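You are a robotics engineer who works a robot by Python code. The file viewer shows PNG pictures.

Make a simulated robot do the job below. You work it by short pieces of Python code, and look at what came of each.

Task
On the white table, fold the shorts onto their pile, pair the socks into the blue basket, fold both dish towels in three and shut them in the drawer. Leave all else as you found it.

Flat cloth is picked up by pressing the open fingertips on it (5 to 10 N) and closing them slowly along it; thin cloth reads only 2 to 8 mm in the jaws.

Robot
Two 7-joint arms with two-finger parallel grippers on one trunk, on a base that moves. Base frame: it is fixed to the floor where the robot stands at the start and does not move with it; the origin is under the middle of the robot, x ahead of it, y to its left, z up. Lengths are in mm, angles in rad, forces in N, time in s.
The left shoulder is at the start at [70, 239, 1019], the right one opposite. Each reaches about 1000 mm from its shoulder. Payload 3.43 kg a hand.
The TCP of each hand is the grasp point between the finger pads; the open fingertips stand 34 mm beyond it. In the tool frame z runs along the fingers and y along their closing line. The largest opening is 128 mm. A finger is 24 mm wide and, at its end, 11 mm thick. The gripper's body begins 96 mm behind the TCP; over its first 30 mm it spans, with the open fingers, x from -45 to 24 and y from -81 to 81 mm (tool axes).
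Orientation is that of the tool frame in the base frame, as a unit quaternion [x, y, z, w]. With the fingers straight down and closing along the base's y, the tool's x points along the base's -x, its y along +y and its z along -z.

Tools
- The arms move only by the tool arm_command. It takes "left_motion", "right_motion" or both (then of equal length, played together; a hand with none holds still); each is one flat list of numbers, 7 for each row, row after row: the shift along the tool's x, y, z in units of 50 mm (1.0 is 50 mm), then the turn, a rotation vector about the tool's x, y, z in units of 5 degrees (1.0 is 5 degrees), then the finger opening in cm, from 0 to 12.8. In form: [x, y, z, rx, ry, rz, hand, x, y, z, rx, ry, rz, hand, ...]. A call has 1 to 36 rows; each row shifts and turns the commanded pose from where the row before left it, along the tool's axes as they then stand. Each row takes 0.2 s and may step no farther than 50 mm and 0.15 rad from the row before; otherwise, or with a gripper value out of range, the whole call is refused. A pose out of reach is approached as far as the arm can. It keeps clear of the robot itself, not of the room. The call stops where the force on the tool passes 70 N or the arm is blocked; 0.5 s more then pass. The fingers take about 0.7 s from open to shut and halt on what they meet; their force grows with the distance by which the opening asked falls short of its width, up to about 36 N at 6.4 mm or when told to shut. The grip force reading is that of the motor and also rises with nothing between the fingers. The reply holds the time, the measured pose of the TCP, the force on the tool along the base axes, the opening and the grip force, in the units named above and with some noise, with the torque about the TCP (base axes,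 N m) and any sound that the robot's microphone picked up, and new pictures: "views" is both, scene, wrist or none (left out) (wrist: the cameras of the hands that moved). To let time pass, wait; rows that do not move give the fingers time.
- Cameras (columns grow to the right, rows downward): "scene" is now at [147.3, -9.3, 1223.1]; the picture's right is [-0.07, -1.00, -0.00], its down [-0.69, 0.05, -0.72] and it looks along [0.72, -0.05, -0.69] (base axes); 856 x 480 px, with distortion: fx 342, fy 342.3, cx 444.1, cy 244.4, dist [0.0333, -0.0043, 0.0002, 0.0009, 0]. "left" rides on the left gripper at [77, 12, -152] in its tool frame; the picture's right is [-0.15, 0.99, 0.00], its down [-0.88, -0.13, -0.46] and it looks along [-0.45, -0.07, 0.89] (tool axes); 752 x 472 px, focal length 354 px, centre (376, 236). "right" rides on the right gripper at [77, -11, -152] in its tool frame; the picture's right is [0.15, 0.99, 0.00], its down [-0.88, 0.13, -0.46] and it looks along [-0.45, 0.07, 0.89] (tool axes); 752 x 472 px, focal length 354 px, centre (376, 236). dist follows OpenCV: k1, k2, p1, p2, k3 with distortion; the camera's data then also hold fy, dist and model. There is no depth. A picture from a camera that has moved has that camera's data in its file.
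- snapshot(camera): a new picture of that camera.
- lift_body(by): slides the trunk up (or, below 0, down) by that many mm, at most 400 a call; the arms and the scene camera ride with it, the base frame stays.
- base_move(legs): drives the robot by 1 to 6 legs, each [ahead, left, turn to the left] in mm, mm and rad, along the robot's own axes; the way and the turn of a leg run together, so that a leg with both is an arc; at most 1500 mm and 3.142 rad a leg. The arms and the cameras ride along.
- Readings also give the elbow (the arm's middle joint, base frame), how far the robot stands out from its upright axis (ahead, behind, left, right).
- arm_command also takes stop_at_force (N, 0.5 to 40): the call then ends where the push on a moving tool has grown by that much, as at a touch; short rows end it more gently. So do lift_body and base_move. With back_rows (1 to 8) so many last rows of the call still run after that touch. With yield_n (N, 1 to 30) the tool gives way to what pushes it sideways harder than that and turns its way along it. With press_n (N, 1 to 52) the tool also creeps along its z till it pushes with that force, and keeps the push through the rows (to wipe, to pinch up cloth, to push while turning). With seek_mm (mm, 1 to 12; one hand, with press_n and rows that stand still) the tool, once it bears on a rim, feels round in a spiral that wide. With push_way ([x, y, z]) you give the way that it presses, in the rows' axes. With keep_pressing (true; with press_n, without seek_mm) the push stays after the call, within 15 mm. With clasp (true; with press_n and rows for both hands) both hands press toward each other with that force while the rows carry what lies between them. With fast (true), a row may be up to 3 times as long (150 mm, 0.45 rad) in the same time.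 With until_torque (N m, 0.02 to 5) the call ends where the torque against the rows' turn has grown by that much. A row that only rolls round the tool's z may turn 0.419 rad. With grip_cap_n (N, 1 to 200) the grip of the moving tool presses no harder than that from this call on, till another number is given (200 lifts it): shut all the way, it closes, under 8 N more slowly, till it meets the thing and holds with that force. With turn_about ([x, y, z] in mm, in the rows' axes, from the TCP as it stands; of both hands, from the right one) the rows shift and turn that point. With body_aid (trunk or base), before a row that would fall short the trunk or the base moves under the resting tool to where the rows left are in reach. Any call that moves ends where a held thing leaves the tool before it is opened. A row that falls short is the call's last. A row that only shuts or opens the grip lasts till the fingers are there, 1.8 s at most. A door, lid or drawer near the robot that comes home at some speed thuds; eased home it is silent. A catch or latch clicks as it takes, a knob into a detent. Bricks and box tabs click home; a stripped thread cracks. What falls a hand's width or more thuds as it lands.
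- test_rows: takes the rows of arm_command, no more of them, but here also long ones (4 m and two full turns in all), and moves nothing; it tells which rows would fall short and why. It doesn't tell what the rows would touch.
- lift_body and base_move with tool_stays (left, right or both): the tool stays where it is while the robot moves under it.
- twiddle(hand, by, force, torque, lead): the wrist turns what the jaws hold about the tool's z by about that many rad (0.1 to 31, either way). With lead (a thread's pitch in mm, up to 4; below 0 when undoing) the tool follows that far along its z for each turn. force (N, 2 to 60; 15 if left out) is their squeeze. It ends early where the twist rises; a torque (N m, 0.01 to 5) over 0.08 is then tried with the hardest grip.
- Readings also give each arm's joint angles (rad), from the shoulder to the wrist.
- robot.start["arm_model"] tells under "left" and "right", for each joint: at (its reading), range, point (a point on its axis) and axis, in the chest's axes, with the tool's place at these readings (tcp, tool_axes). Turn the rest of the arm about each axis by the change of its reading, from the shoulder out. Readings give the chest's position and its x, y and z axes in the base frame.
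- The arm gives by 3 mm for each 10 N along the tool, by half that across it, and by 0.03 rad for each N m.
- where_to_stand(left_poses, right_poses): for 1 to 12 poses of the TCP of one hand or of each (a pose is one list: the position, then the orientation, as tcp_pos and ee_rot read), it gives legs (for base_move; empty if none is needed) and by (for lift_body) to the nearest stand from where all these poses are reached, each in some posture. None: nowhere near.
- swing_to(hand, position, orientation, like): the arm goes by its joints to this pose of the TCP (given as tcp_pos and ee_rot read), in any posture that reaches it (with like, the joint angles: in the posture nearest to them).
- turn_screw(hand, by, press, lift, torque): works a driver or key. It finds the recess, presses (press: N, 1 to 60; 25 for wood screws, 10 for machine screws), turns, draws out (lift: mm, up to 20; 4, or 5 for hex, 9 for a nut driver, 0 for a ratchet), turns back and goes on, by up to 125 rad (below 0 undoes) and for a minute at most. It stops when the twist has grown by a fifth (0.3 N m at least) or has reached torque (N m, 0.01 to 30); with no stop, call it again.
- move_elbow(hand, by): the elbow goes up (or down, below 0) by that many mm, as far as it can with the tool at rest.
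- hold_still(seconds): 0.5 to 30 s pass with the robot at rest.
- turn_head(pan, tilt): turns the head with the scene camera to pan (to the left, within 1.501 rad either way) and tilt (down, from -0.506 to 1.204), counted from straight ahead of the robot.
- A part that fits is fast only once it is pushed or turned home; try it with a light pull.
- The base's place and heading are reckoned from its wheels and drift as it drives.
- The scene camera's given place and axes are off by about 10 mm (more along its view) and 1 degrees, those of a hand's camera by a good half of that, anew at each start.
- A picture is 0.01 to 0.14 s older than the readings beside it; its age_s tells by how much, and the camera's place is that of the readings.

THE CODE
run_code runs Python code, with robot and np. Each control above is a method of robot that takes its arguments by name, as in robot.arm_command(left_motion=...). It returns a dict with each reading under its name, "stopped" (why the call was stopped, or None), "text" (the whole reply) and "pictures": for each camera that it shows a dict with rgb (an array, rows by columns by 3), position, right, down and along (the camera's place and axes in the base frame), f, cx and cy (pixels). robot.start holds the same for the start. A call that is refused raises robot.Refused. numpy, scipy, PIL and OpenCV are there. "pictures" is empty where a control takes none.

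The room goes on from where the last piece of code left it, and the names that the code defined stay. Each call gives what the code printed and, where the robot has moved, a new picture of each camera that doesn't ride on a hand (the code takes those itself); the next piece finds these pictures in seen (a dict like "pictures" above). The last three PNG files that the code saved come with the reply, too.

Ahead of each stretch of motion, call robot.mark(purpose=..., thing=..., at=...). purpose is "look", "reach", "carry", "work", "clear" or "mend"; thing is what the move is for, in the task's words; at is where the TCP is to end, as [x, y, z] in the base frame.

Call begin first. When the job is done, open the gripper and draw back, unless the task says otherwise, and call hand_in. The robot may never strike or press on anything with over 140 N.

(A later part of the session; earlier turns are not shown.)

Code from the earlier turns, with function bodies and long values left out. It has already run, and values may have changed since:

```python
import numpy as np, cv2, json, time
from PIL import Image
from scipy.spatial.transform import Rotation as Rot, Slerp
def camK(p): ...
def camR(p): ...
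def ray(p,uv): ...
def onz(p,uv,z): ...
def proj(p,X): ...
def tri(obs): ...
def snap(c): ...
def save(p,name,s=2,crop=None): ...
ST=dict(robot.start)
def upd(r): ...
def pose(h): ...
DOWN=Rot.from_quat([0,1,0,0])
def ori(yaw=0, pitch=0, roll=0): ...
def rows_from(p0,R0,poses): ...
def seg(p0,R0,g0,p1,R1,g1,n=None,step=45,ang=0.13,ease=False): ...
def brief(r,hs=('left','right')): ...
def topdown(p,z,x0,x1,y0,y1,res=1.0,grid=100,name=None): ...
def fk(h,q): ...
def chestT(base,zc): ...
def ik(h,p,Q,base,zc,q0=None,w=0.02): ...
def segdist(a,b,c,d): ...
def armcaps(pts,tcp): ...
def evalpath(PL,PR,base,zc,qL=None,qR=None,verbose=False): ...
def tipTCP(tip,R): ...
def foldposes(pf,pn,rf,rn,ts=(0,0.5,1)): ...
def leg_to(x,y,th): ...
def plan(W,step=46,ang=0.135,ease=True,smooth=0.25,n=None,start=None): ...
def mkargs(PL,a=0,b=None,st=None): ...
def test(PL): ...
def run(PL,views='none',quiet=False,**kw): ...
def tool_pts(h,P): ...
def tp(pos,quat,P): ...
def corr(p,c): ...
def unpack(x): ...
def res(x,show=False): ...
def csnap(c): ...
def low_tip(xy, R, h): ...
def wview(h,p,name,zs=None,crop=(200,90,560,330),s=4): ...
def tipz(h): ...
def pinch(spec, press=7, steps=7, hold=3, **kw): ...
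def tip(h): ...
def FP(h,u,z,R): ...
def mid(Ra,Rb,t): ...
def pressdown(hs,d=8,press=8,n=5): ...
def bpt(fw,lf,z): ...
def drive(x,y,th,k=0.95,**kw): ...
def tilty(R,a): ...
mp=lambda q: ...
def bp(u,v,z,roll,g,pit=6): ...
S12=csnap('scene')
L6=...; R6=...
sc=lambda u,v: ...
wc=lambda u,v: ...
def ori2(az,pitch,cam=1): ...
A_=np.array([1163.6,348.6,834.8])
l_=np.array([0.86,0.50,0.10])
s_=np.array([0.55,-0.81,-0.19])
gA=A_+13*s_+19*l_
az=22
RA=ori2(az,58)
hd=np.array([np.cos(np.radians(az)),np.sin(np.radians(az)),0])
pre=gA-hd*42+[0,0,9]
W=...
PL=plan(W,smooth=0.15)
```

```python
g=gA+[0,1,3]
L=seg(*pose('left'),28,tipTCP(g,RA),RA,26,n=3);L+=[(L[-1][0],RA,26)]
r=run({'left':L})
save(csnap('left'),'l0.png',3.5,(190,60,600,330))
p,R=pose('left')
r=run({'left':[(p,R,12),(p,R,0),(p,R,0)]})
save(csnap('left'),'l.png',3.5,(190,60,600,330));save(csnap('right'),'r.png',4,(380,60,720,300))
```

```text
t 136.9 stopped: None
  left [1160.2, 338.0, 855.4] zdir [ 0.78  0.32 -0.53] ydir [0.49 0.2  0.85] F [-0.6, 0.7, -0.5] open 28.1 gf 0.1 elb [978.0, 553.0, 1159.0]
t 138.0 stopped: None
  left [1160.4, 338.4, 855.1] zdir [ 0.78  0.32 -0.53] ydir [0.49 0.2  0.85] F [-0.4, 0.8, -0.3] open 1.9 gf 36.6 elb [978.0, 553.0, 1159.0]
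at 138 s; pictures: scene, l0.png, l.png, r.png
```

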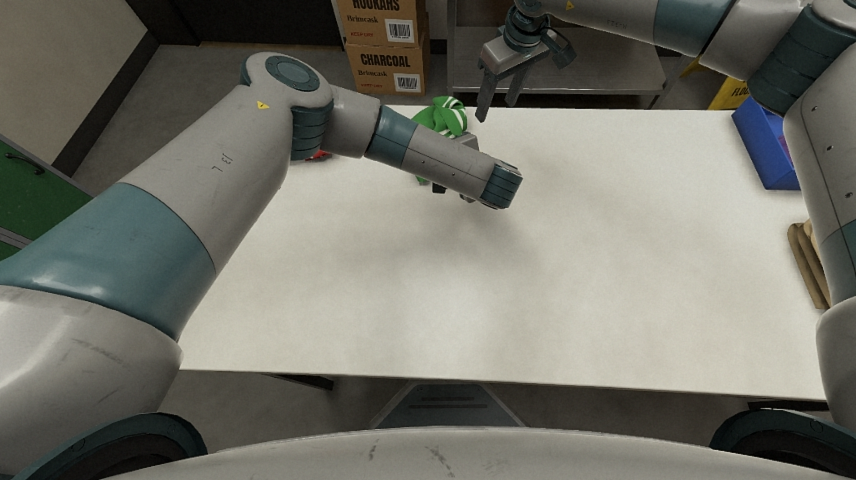

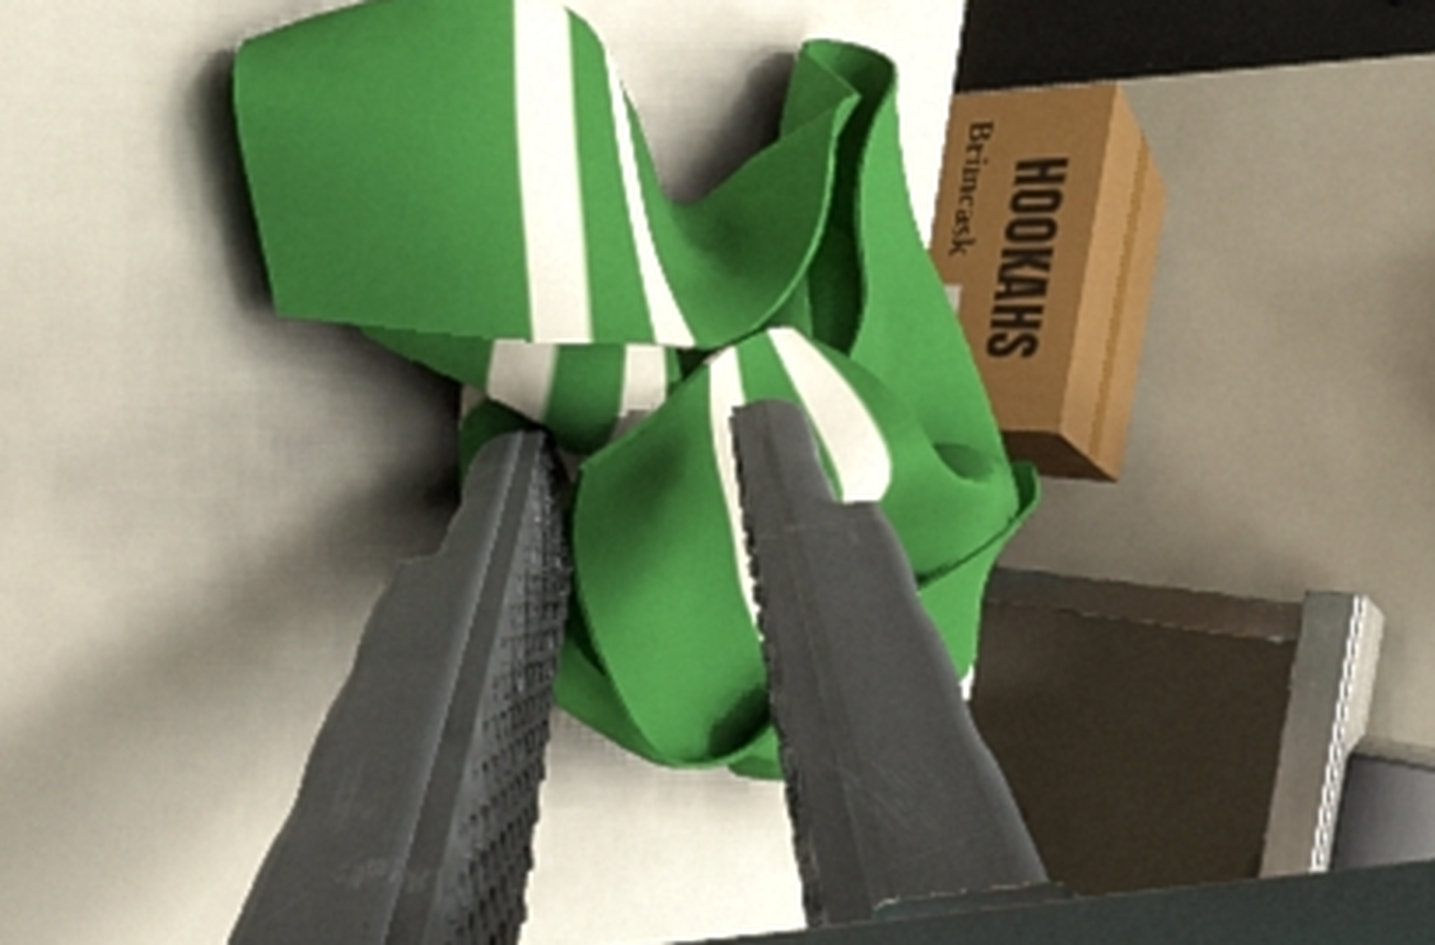

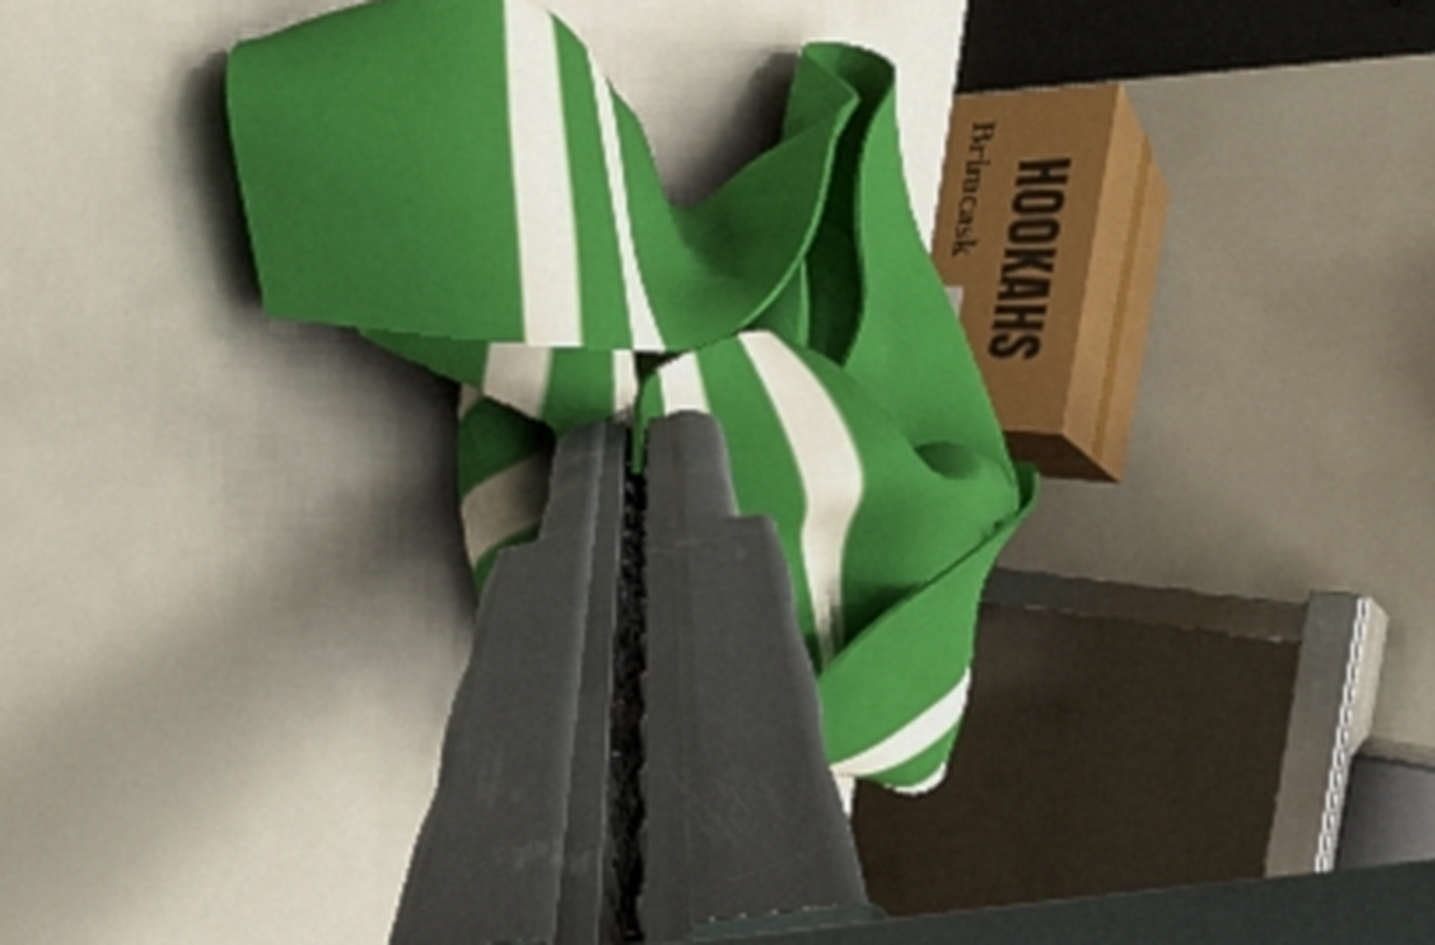

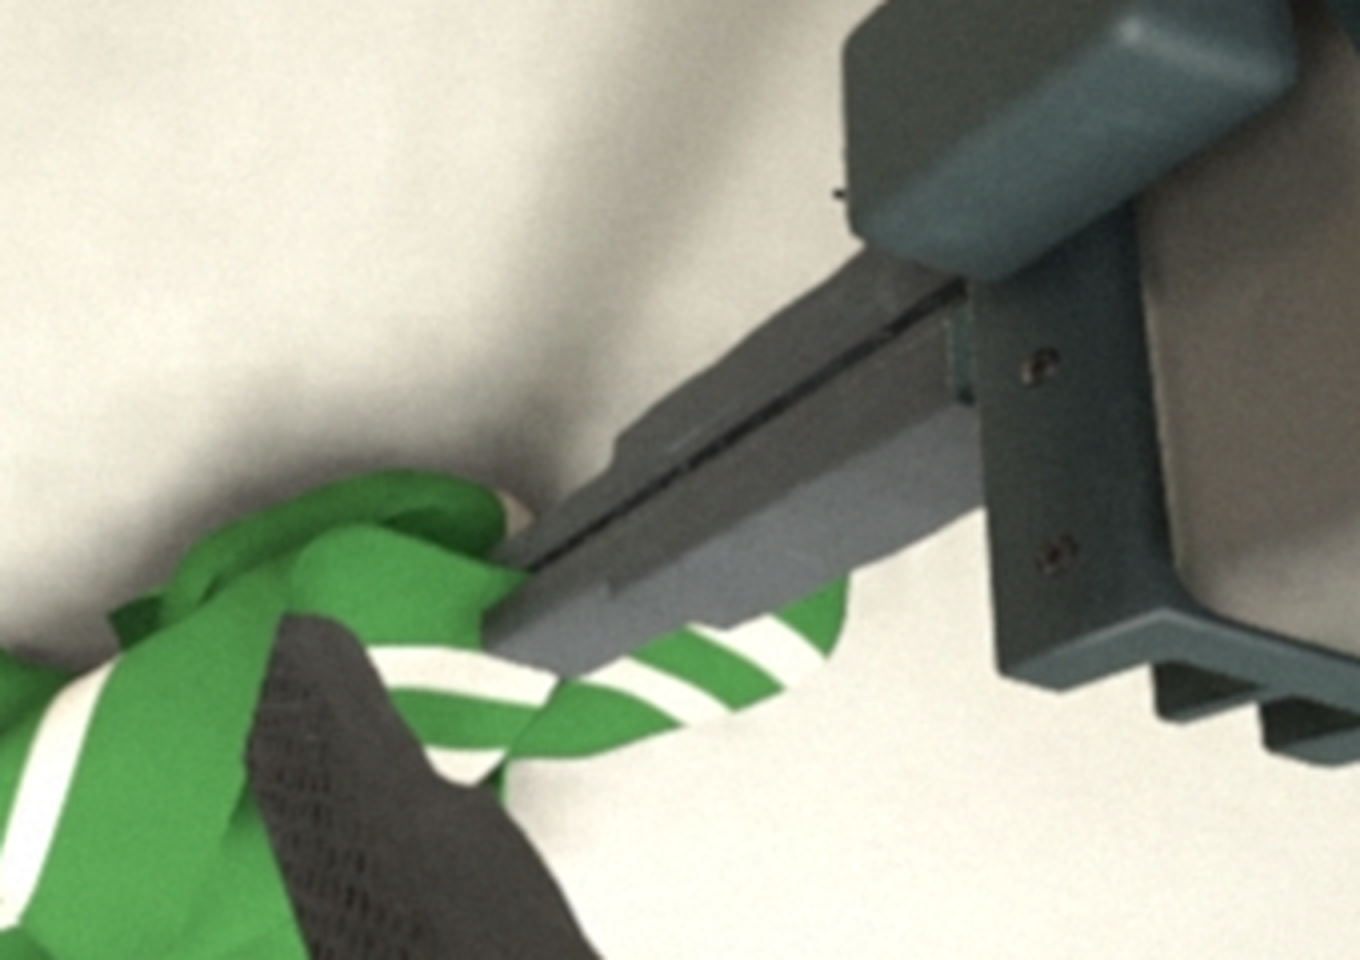

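```python
RA2=ori2(0,55)
RB=ori2(45,78,2)
W={'left':[(tipTCP([1195,365,930],RA),RA,0),(tipTCP([1170,410,1130],mid(RA,RA2,.6)),mid(RA,RA2,.6),0),(tipTCP([1130,440,1310],RA2),RA2,0)],
   'right':[([1190,160,990],ori2(30,25,0.5),60),([1110,130,1040],ori2(38,50,1.25),50),(tipTCP([1020,230,1070],RB),RB,40)]}
PL=plan(W,ang=0.147);test(PL)
evalpath([(a,b) for a,b,c in PL['left'][::3]],[(a,b) for a,b,c in PL['right'][::3]],ST['robot x, y, heading'],1270,verbose=True)
```

```text
test(23 rows): every row is in reach
0 0 154 [ 1.35 -0.02 -2.09  1.49  0.53 -1.66  0.7 ] [ 979.  555. 1163.] [ 1.44  0.46 -1.56  1.4  -1.75  1.29 -2.71] [ 915.  -46. 1222.]
0 0 169 [ 1.43  0.03 -2.04  1.59  0.57 -1.71  0.67] [ 988.  573. 1195.] [ 1.4   0.6  -1.49  1.54 -1.81  1.21 -2.29] [ 884.  -96. 1213.]
0 0 196 [ 1.52  0.09 -2.    1.71  0.61 -1.74  0.63] [ 996.  598. 1237.] [ 1.35  0.72 -1.41  1.68 -1.86  1.14 -1.87] [ 848. -140. 1202.]
0 0 233 [ 1.65  0.19 -1.94  1.9   0.68 -1.74  0.56] [ 996.  641. 1294.] [ 1.26  0.86 -1.31  1.83 -1.87  1.   -1.5 ] [ 800. -182. 1187.]
0 0 281 [ 1.78  0.3  -1.87  2.04  0.76 -1.71  0.46] [ 985.  686. 1349.] [ 1.13  0.99 -1.2   1.99 -1.97  0.86 -1.04] [ 749. -214. 1171.]
0 0 306 [ 1.89  0.38 -1.79  2.11  0.86 -1.68  0.36] [ 967.  720. 1394.] [ 0.98  1.06 -1.09  2.12 -2.01  0.72 -0.64] [ 710. -230. 1155.]
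0 0 326 [ 1.99  0.44 -1.7   2.15  0.98 -1.66  0.25] [ 945.  749. 1431.] [ 0.76  1.09 -0.93  2.24 -2.11  0.57 -0.21] [ 674. -235. 1124.]
0 0 355 [ 2.09  0.5  -1.62  2.14  1.11 -1.63  0.12] [ 920.  775. 1462.] [ 0.38  0.98 -0.59  2.38 -2.34  0.55  0.23] [ 628. -210. 1046.]
at 138 s; pictures: scene
```

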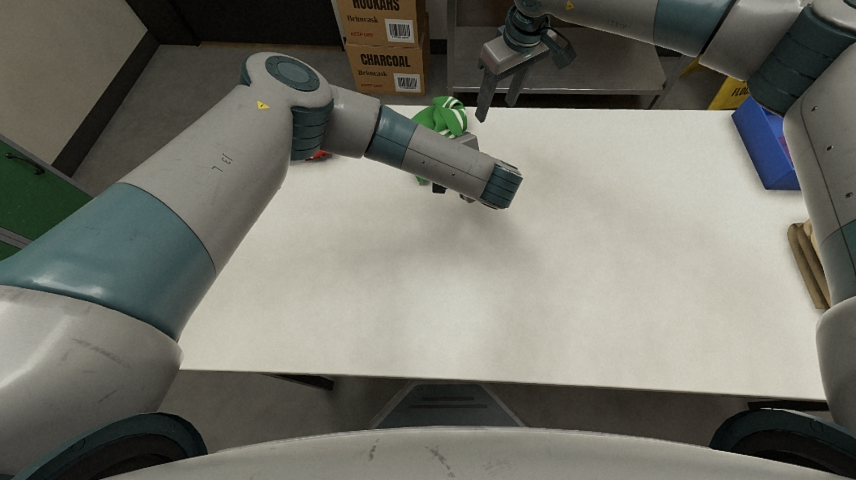

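```python
robot.mark(purpose='work',thing='green dish towel',at=[1102,440,1330])
r=run(PL)
L8=csnap('left');R8=csnap('right');S15=csnap('scene')
save(L8,'l.png',1.5);save(R8,'r.png',2);save(S15,'s.png',4,(300,0,600,260))
```

```text
t 144.0 stopped: None
  left [1099.4, 440.2, 1328.7] zdir [ 0.82  0.   -0.57] ydir [ 0.57 -0.    0.82] F [-0.3, 2.2, -1.5] open 1.9 gf 36.3 elb [910.0, 779.0, 1477.0]
  right [996.4, 206.9, 1077.4] zdir [ 0.69  0.69 -0.21] ydir [ 0.71 -0.71 -0.  ] F [1.3, 2.8, 1.3] open 40.3 gf 0.1 elb [630.0, -218.0, 1056.0]
at 146 s; pictures: scene, l.png, r.png, s.png
```

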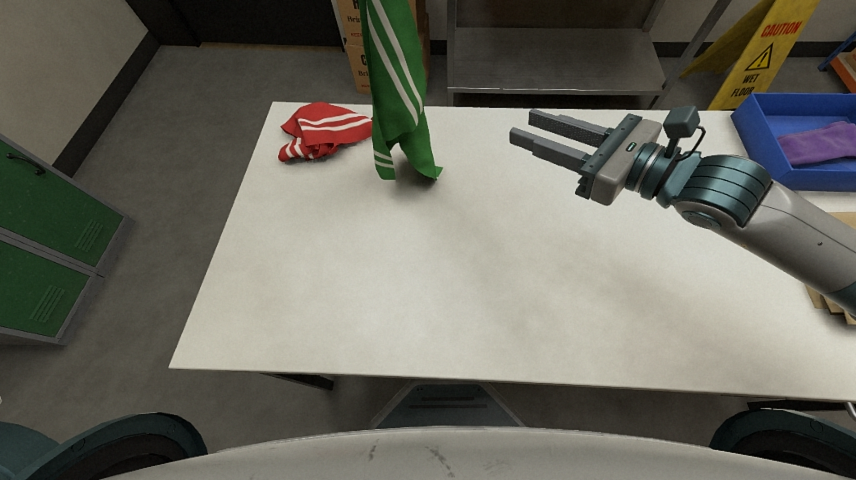

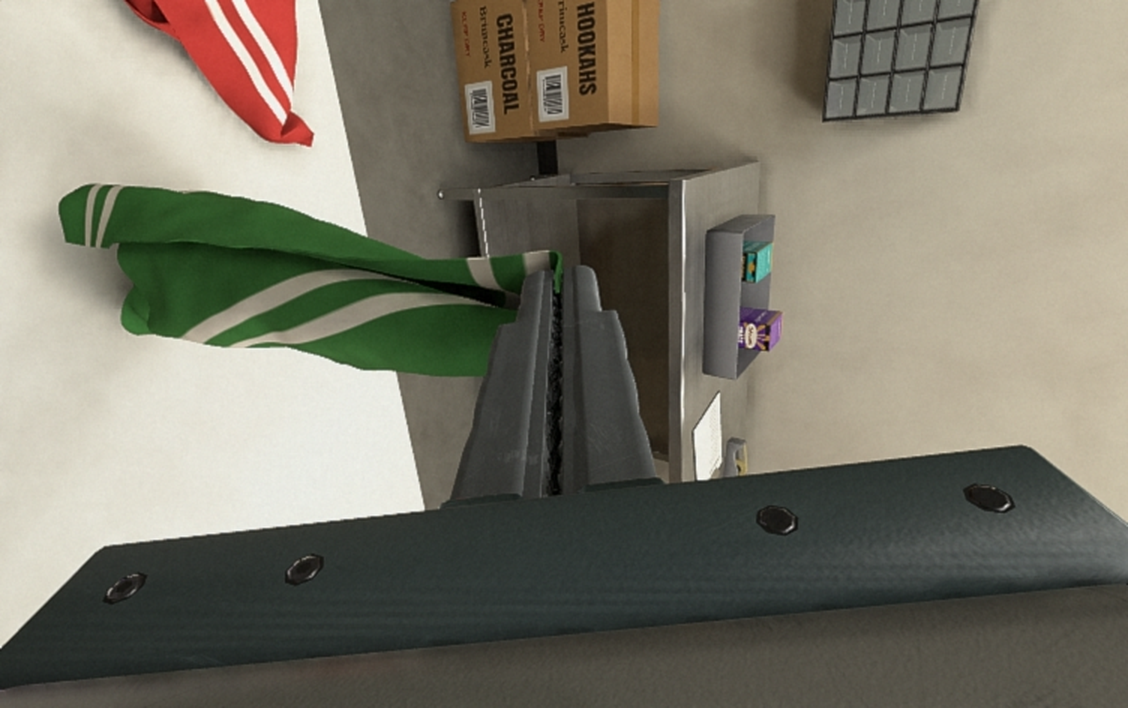

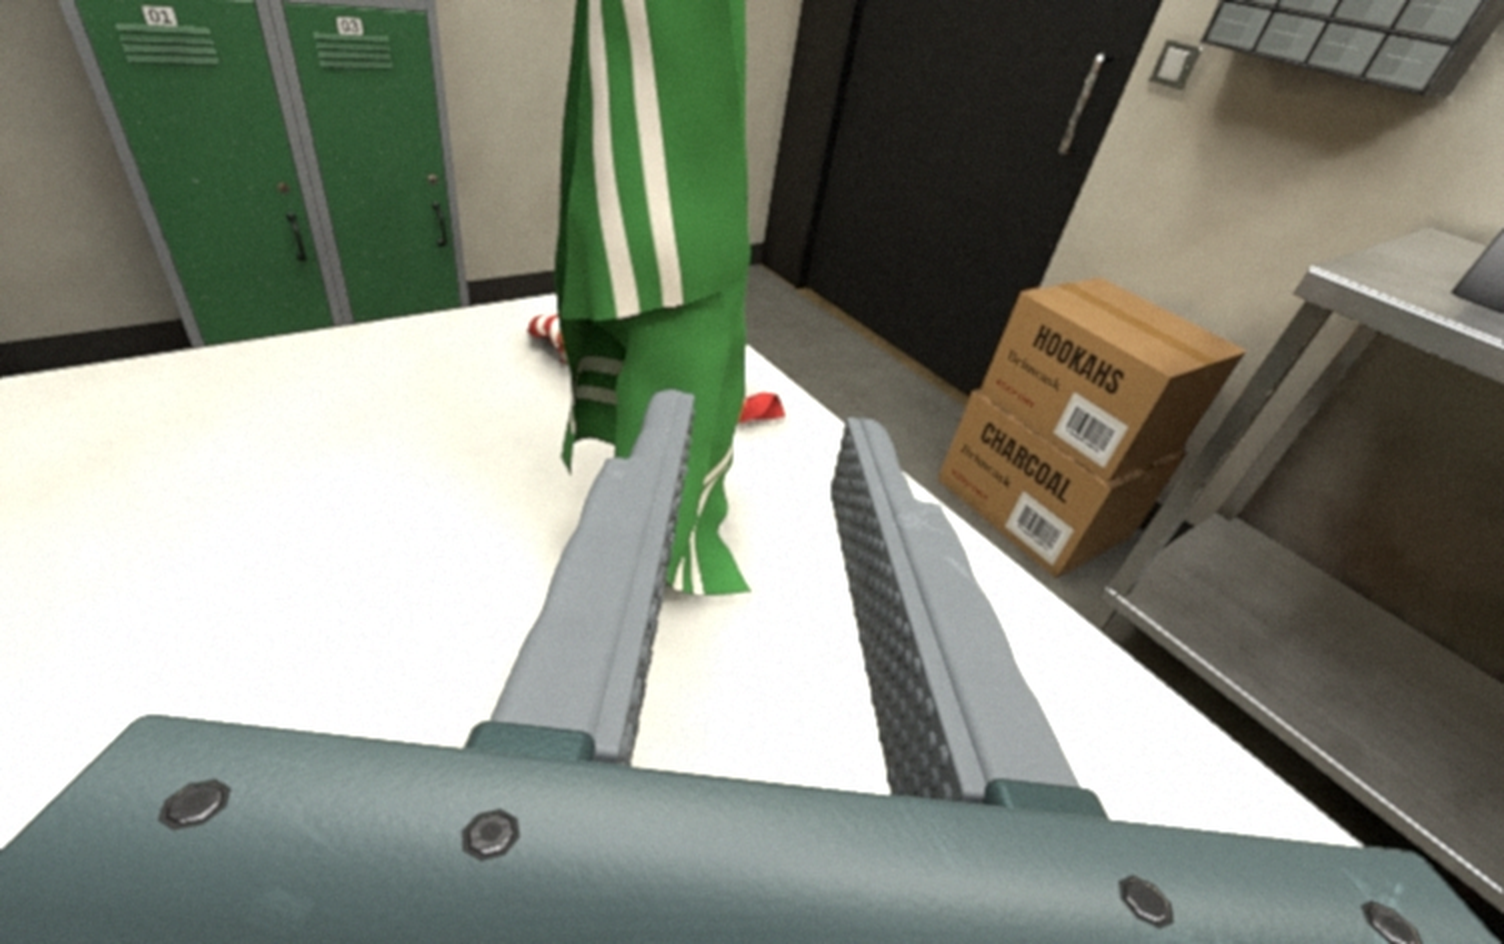

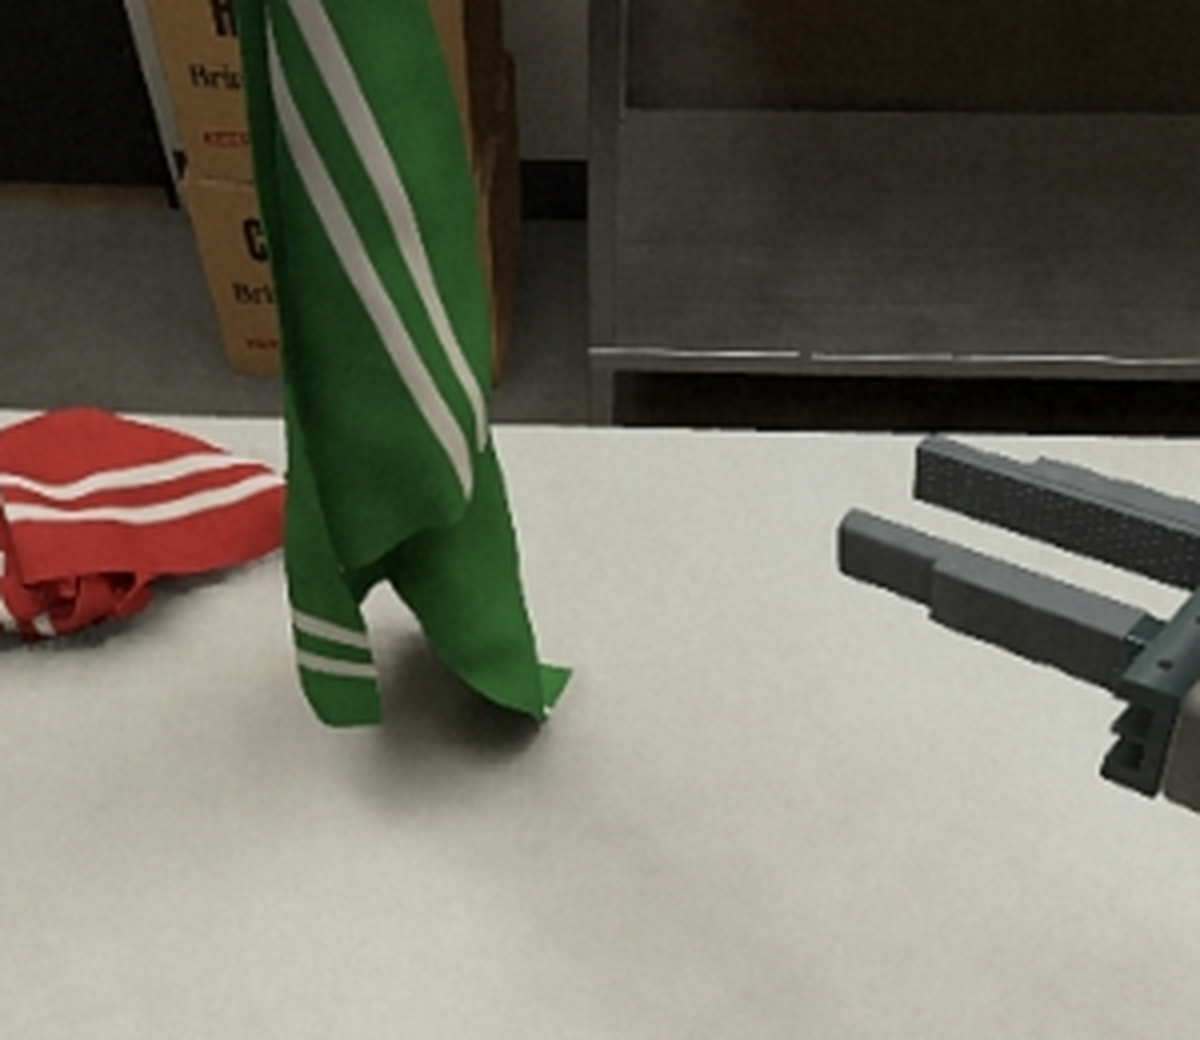

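```python
sc=lambda u,v:(300+u/4-0.38,v/4-0.38)
h2=lambda u,v:(u/2-0.25,v/2-0.25)
h15=lambda u,v:(u/1.5-0.17,v/1.5-0.17)
print('B',tri([(S15,sc(343,572)),(R8,h2(563,318))]),tri([(S15,sc(343,572)),(R8,h2(563,318)),(L8,h15(119,256))]))
print('s1 outer',tri([(S15,sc(466,503)),(R8,h2(617,319))]),tri([(S15,sc(466,503)),(R8,h2(617,319)),(L8,h15(181,338))]))
print('s1 inner',tri([(S15,sc(473,487)),(R8,h2(640,315))]))
print('s2 outer',tri([(S15,sc(480,452)),(R8,h2(662,307))]))
print('low corner',tri([(S15,sc(571,668)),(R8,h2(750,591))]))
print('left low corner',tri([(S15,sc(381,721)),(R8,h2(570,473)),(L8,h15(66,241))]))
print(tip('left'))
save(L8,'l.png',6,(30,100,280,270));save(R8,'r.png',6,(240,60,420,260));save(S15,'s.png',9,(350,60,460,190))
```

```text
B (array([1088.3,  455.2,  985.1]), array([4., 4.])) (array([1087.4,  453.6,  986.3]), array([4.5, 3.8, 1.4]))
s1 outer (array([1086.2,  395.2, 1017.3]), array([0.6, 0.6])) (array([1088.1,  396.3, 1016. ]), array([1.1, 1.3, 1. ]))
s1 inner (array([1096.7,  391.7, 1017.8]), array([0.4, 0.4]))
s2 outer (array([1108.6,  387.5, 1023.4]), array([1.8, 1.8]))
low corner (array([1169.3,  343.8,  807.1]), array([0.2, 0.2]))
left low corner (array([1090.7,  454.9,  870.3]), array([3.5, 3.5, 2.2]))
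[1127.41587611  440.2627597  1309.43586891]
at 146 s; pictures: l.png, r.png, s.png
```

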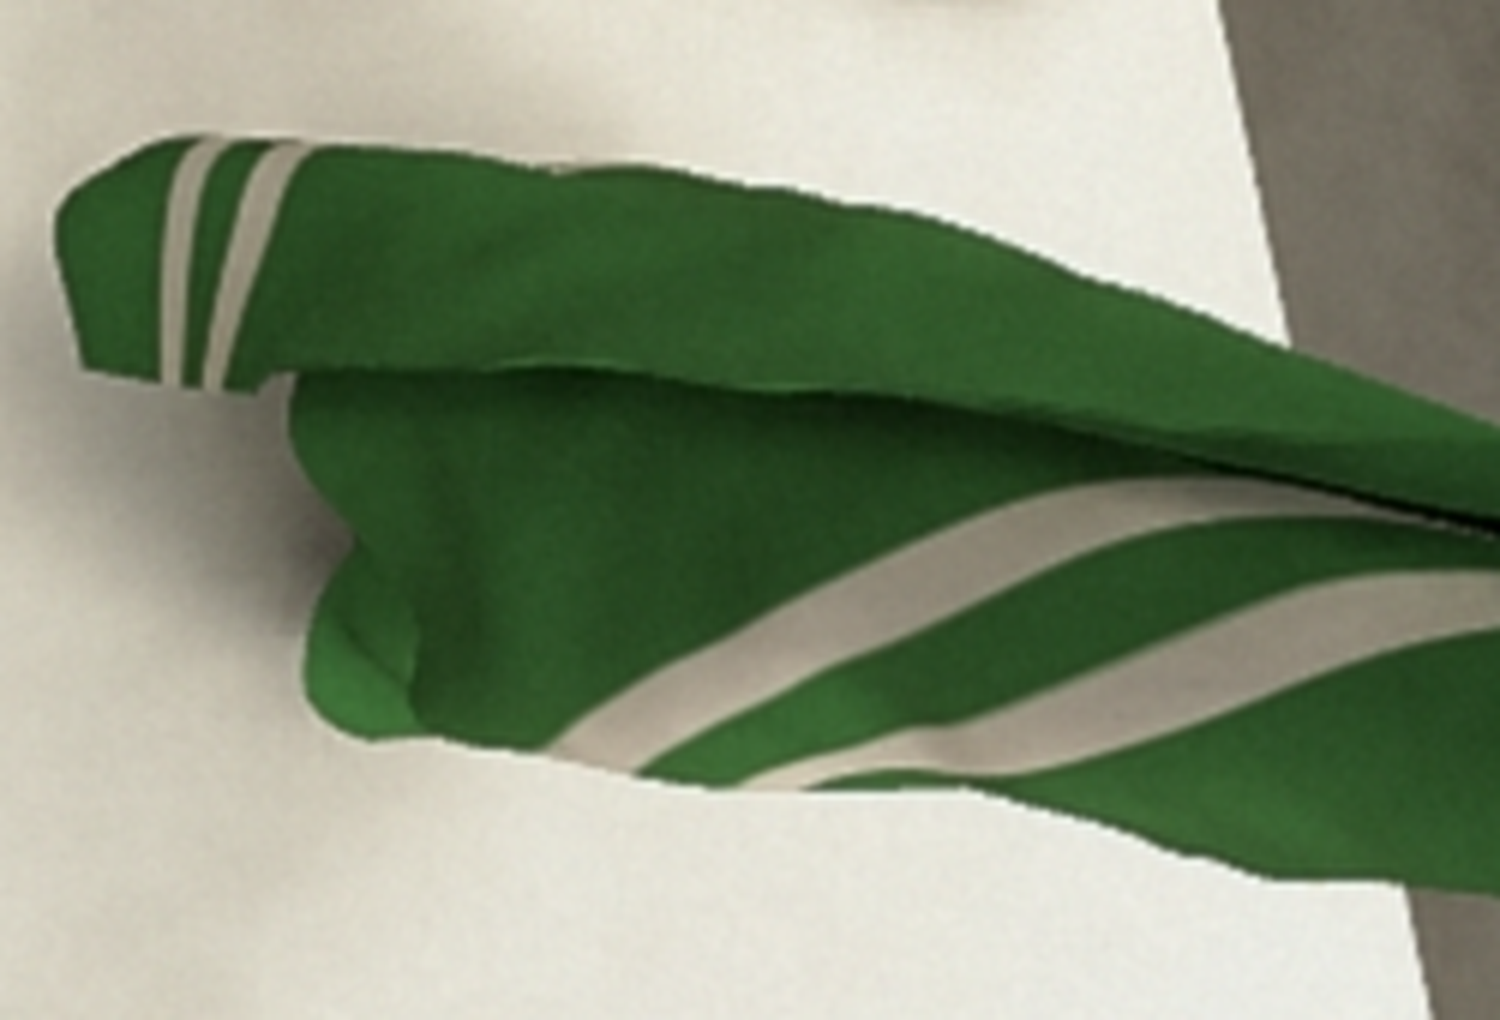

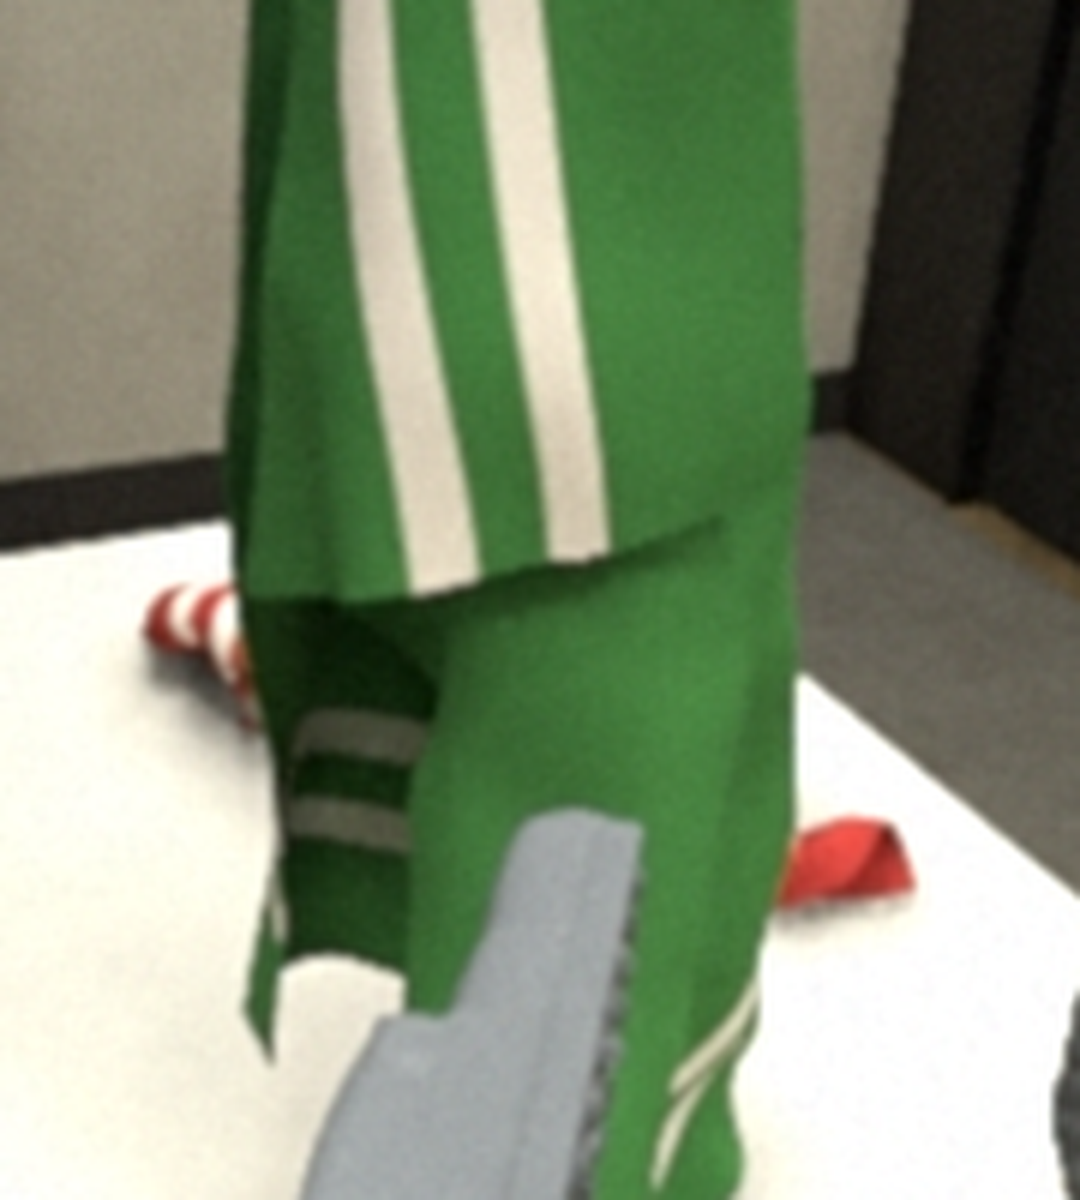

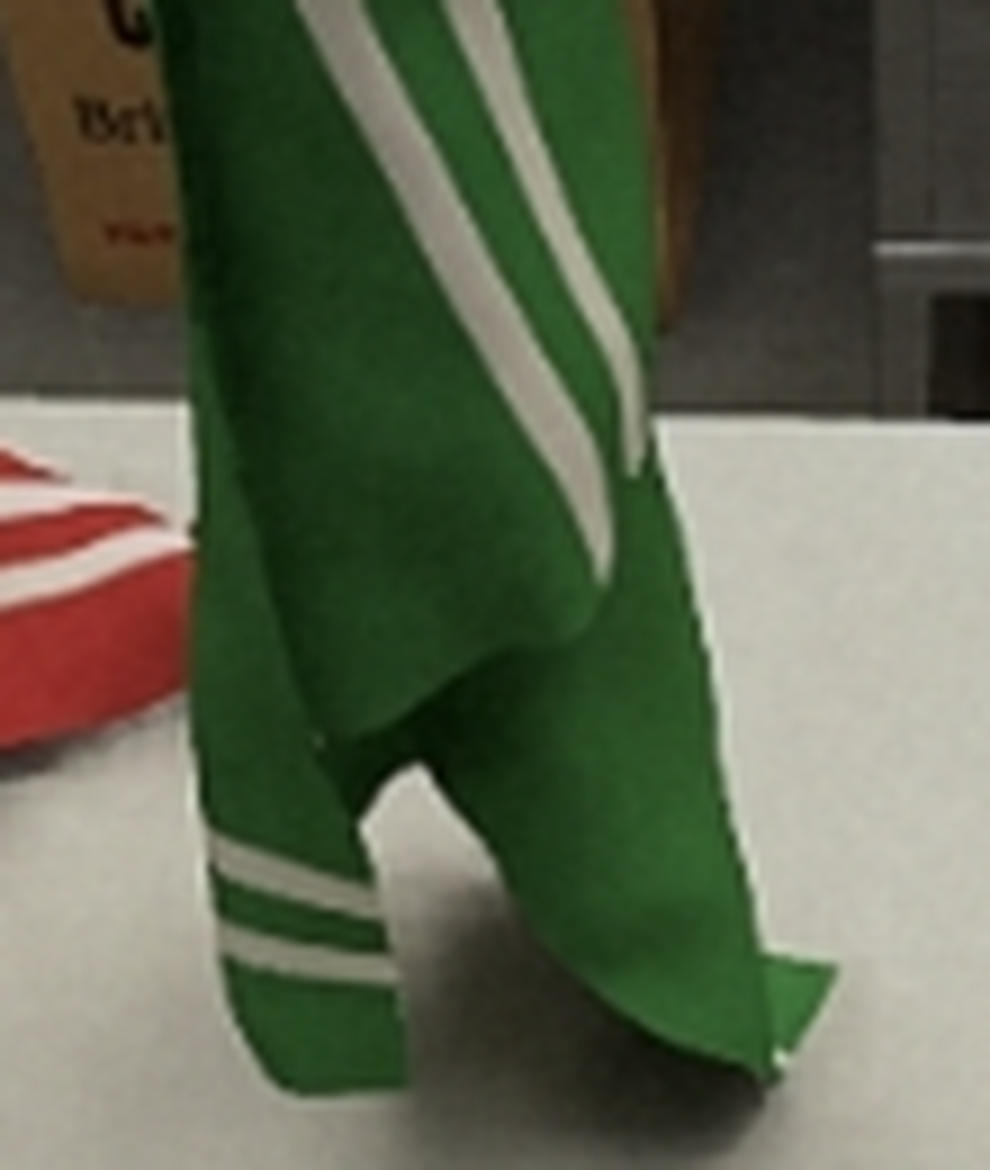

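```python
def avg(c,n=8):
    ps=[csnap(c) for _ in range(n)]
    q=dict(ps[-1]);q['rgb']=np.mean([p['rgb'].astype(np.float32) for p in ps],axis=0);return q
def enh(p,name,crop,s,ch=1,lo=None,hi=None):
    a=p['rgb'][crop[1]:crop[3],crop[0]:crop[2]].astype(np.float32)
    a=cv2.resize(a,None,fx=s,fy=s,interpolation=cv2.INTER_CUBIC)
    g=a[...,ch]
    lo=np.percentile(g,1) if lo is None else lo;hi=np.percentile(g,70) if hi is None else hi
    Image.fromarray(np.clip((g-lo)/(hi-lo)*255,0,255).astype(np.uint8)).save(name)
R8=avg('right');S15=avg('scene')
enh(R8,'r.png',(270,0,400,230),5,lo=50,hi=150);enh(S15,'s.png',(360,0,460,190),6,lo=30,hi=130)
```

```text
at 148 s; pictures: r.png, s.png
```

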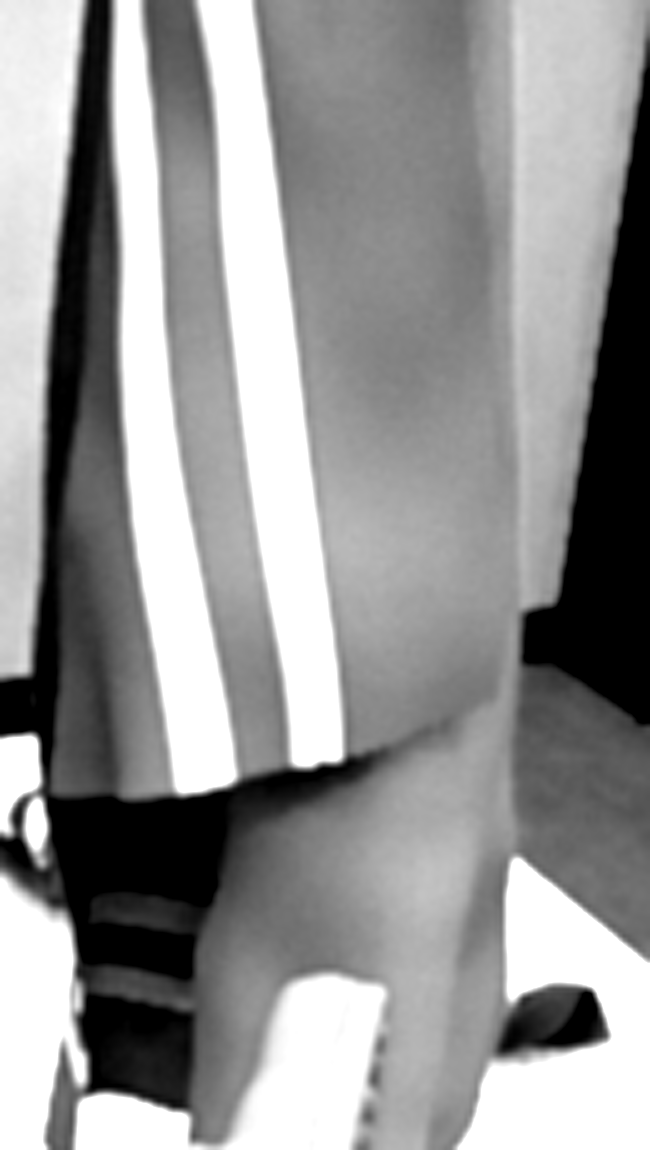

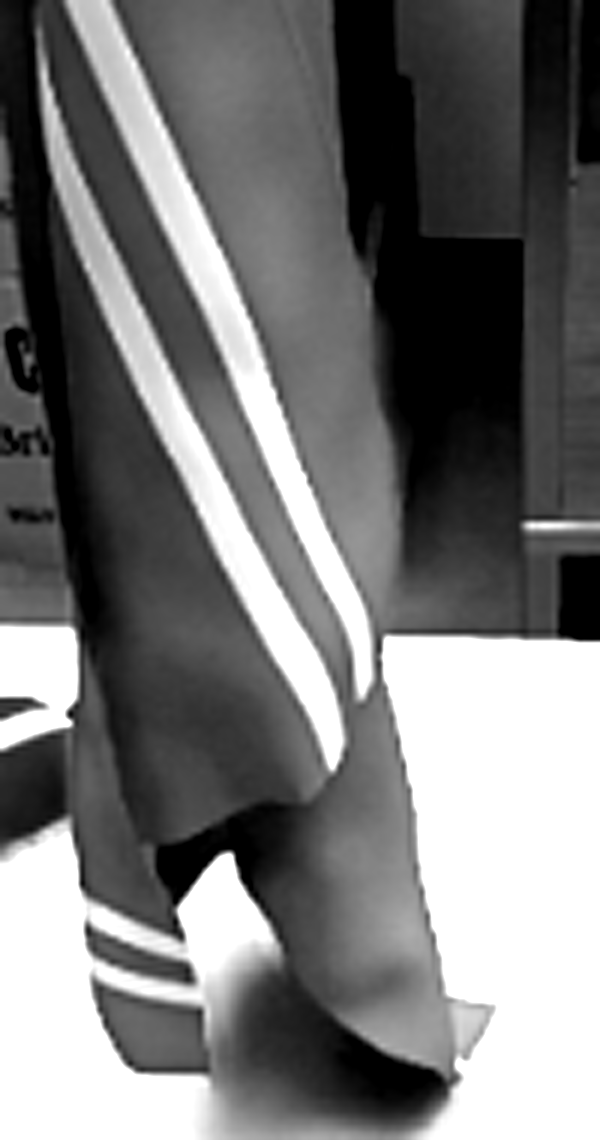

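```python
S15=csnap('scene');R8=csnap('right');L8=csnap('left')
C_,e=tri([(S15,(394.9,180.3)),(R8,(284.9,236.6)),(L8,(43.4,161.3))]);print(C_,e)
print('C stripe',tri([(S15,(350+400/9-.45,60+985/9-.45)),(L8,(30+162/6-.4,100+385/6-.4)),(R8,(240+283/6-.4,60+945/6-.4))]))
print('bottom bend',tri([(S15,(350+290/9-.45,60+1092/9-.45)),(L8,(30+57/6-.4,100+215/6-.4)),(R8,(240+245/6-.4,60+1010/6-.4))]))
RC=ori2(60,68,2);hd=np.array([0.5,0.866,0])
pre=C_-hd*35+[0,0,22]
W={'right':[(tipTCP(pre-hd*70+[-10,0,45],RC),RC,32),(tipTCP(pre,RC),RC,32)]}
PL=plan(W,step=40)
if test(PL):
    robot.mark(purpose='reach',thing='green dish towel',at=list(tipTCP(C_+hd*20+[0,0,13],RC)))
    r=run(PL)
    R9=csnap('right');S16=csnap('scene');L9=csnap('left')
    save(R9,'r.png',3.5,(190,40,600,330));save(S16,'s.png',7,(350,90,500,230));save(L9,'l.png',5,(0,100,250,290))
```

```text
[1090.2  454.5  869.9] [3.5 3.9 2. ]
C stripe (array([1092.7,  452.1,  903.3]), array([3.4, 1.9, 3.4]))
bottom bend (array([1100.1,  482.9,  860.8]), array([4.3, 0.2, 4.5]))
test(8 rows): every row is in reach
t 150.3 stopped: None
  right [1057.9, 396.9, 903.9] zdir [ 0.46  0.8  -0.37] ydir [ 0.87 -0.5   0.  ] F [1.6, 2.9, 1.5] open 31.4 gf 0.1 elb [763.0, -77.0, 980.0]
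at 150 s; pictures: scene, r.png, s.png, l.png
```

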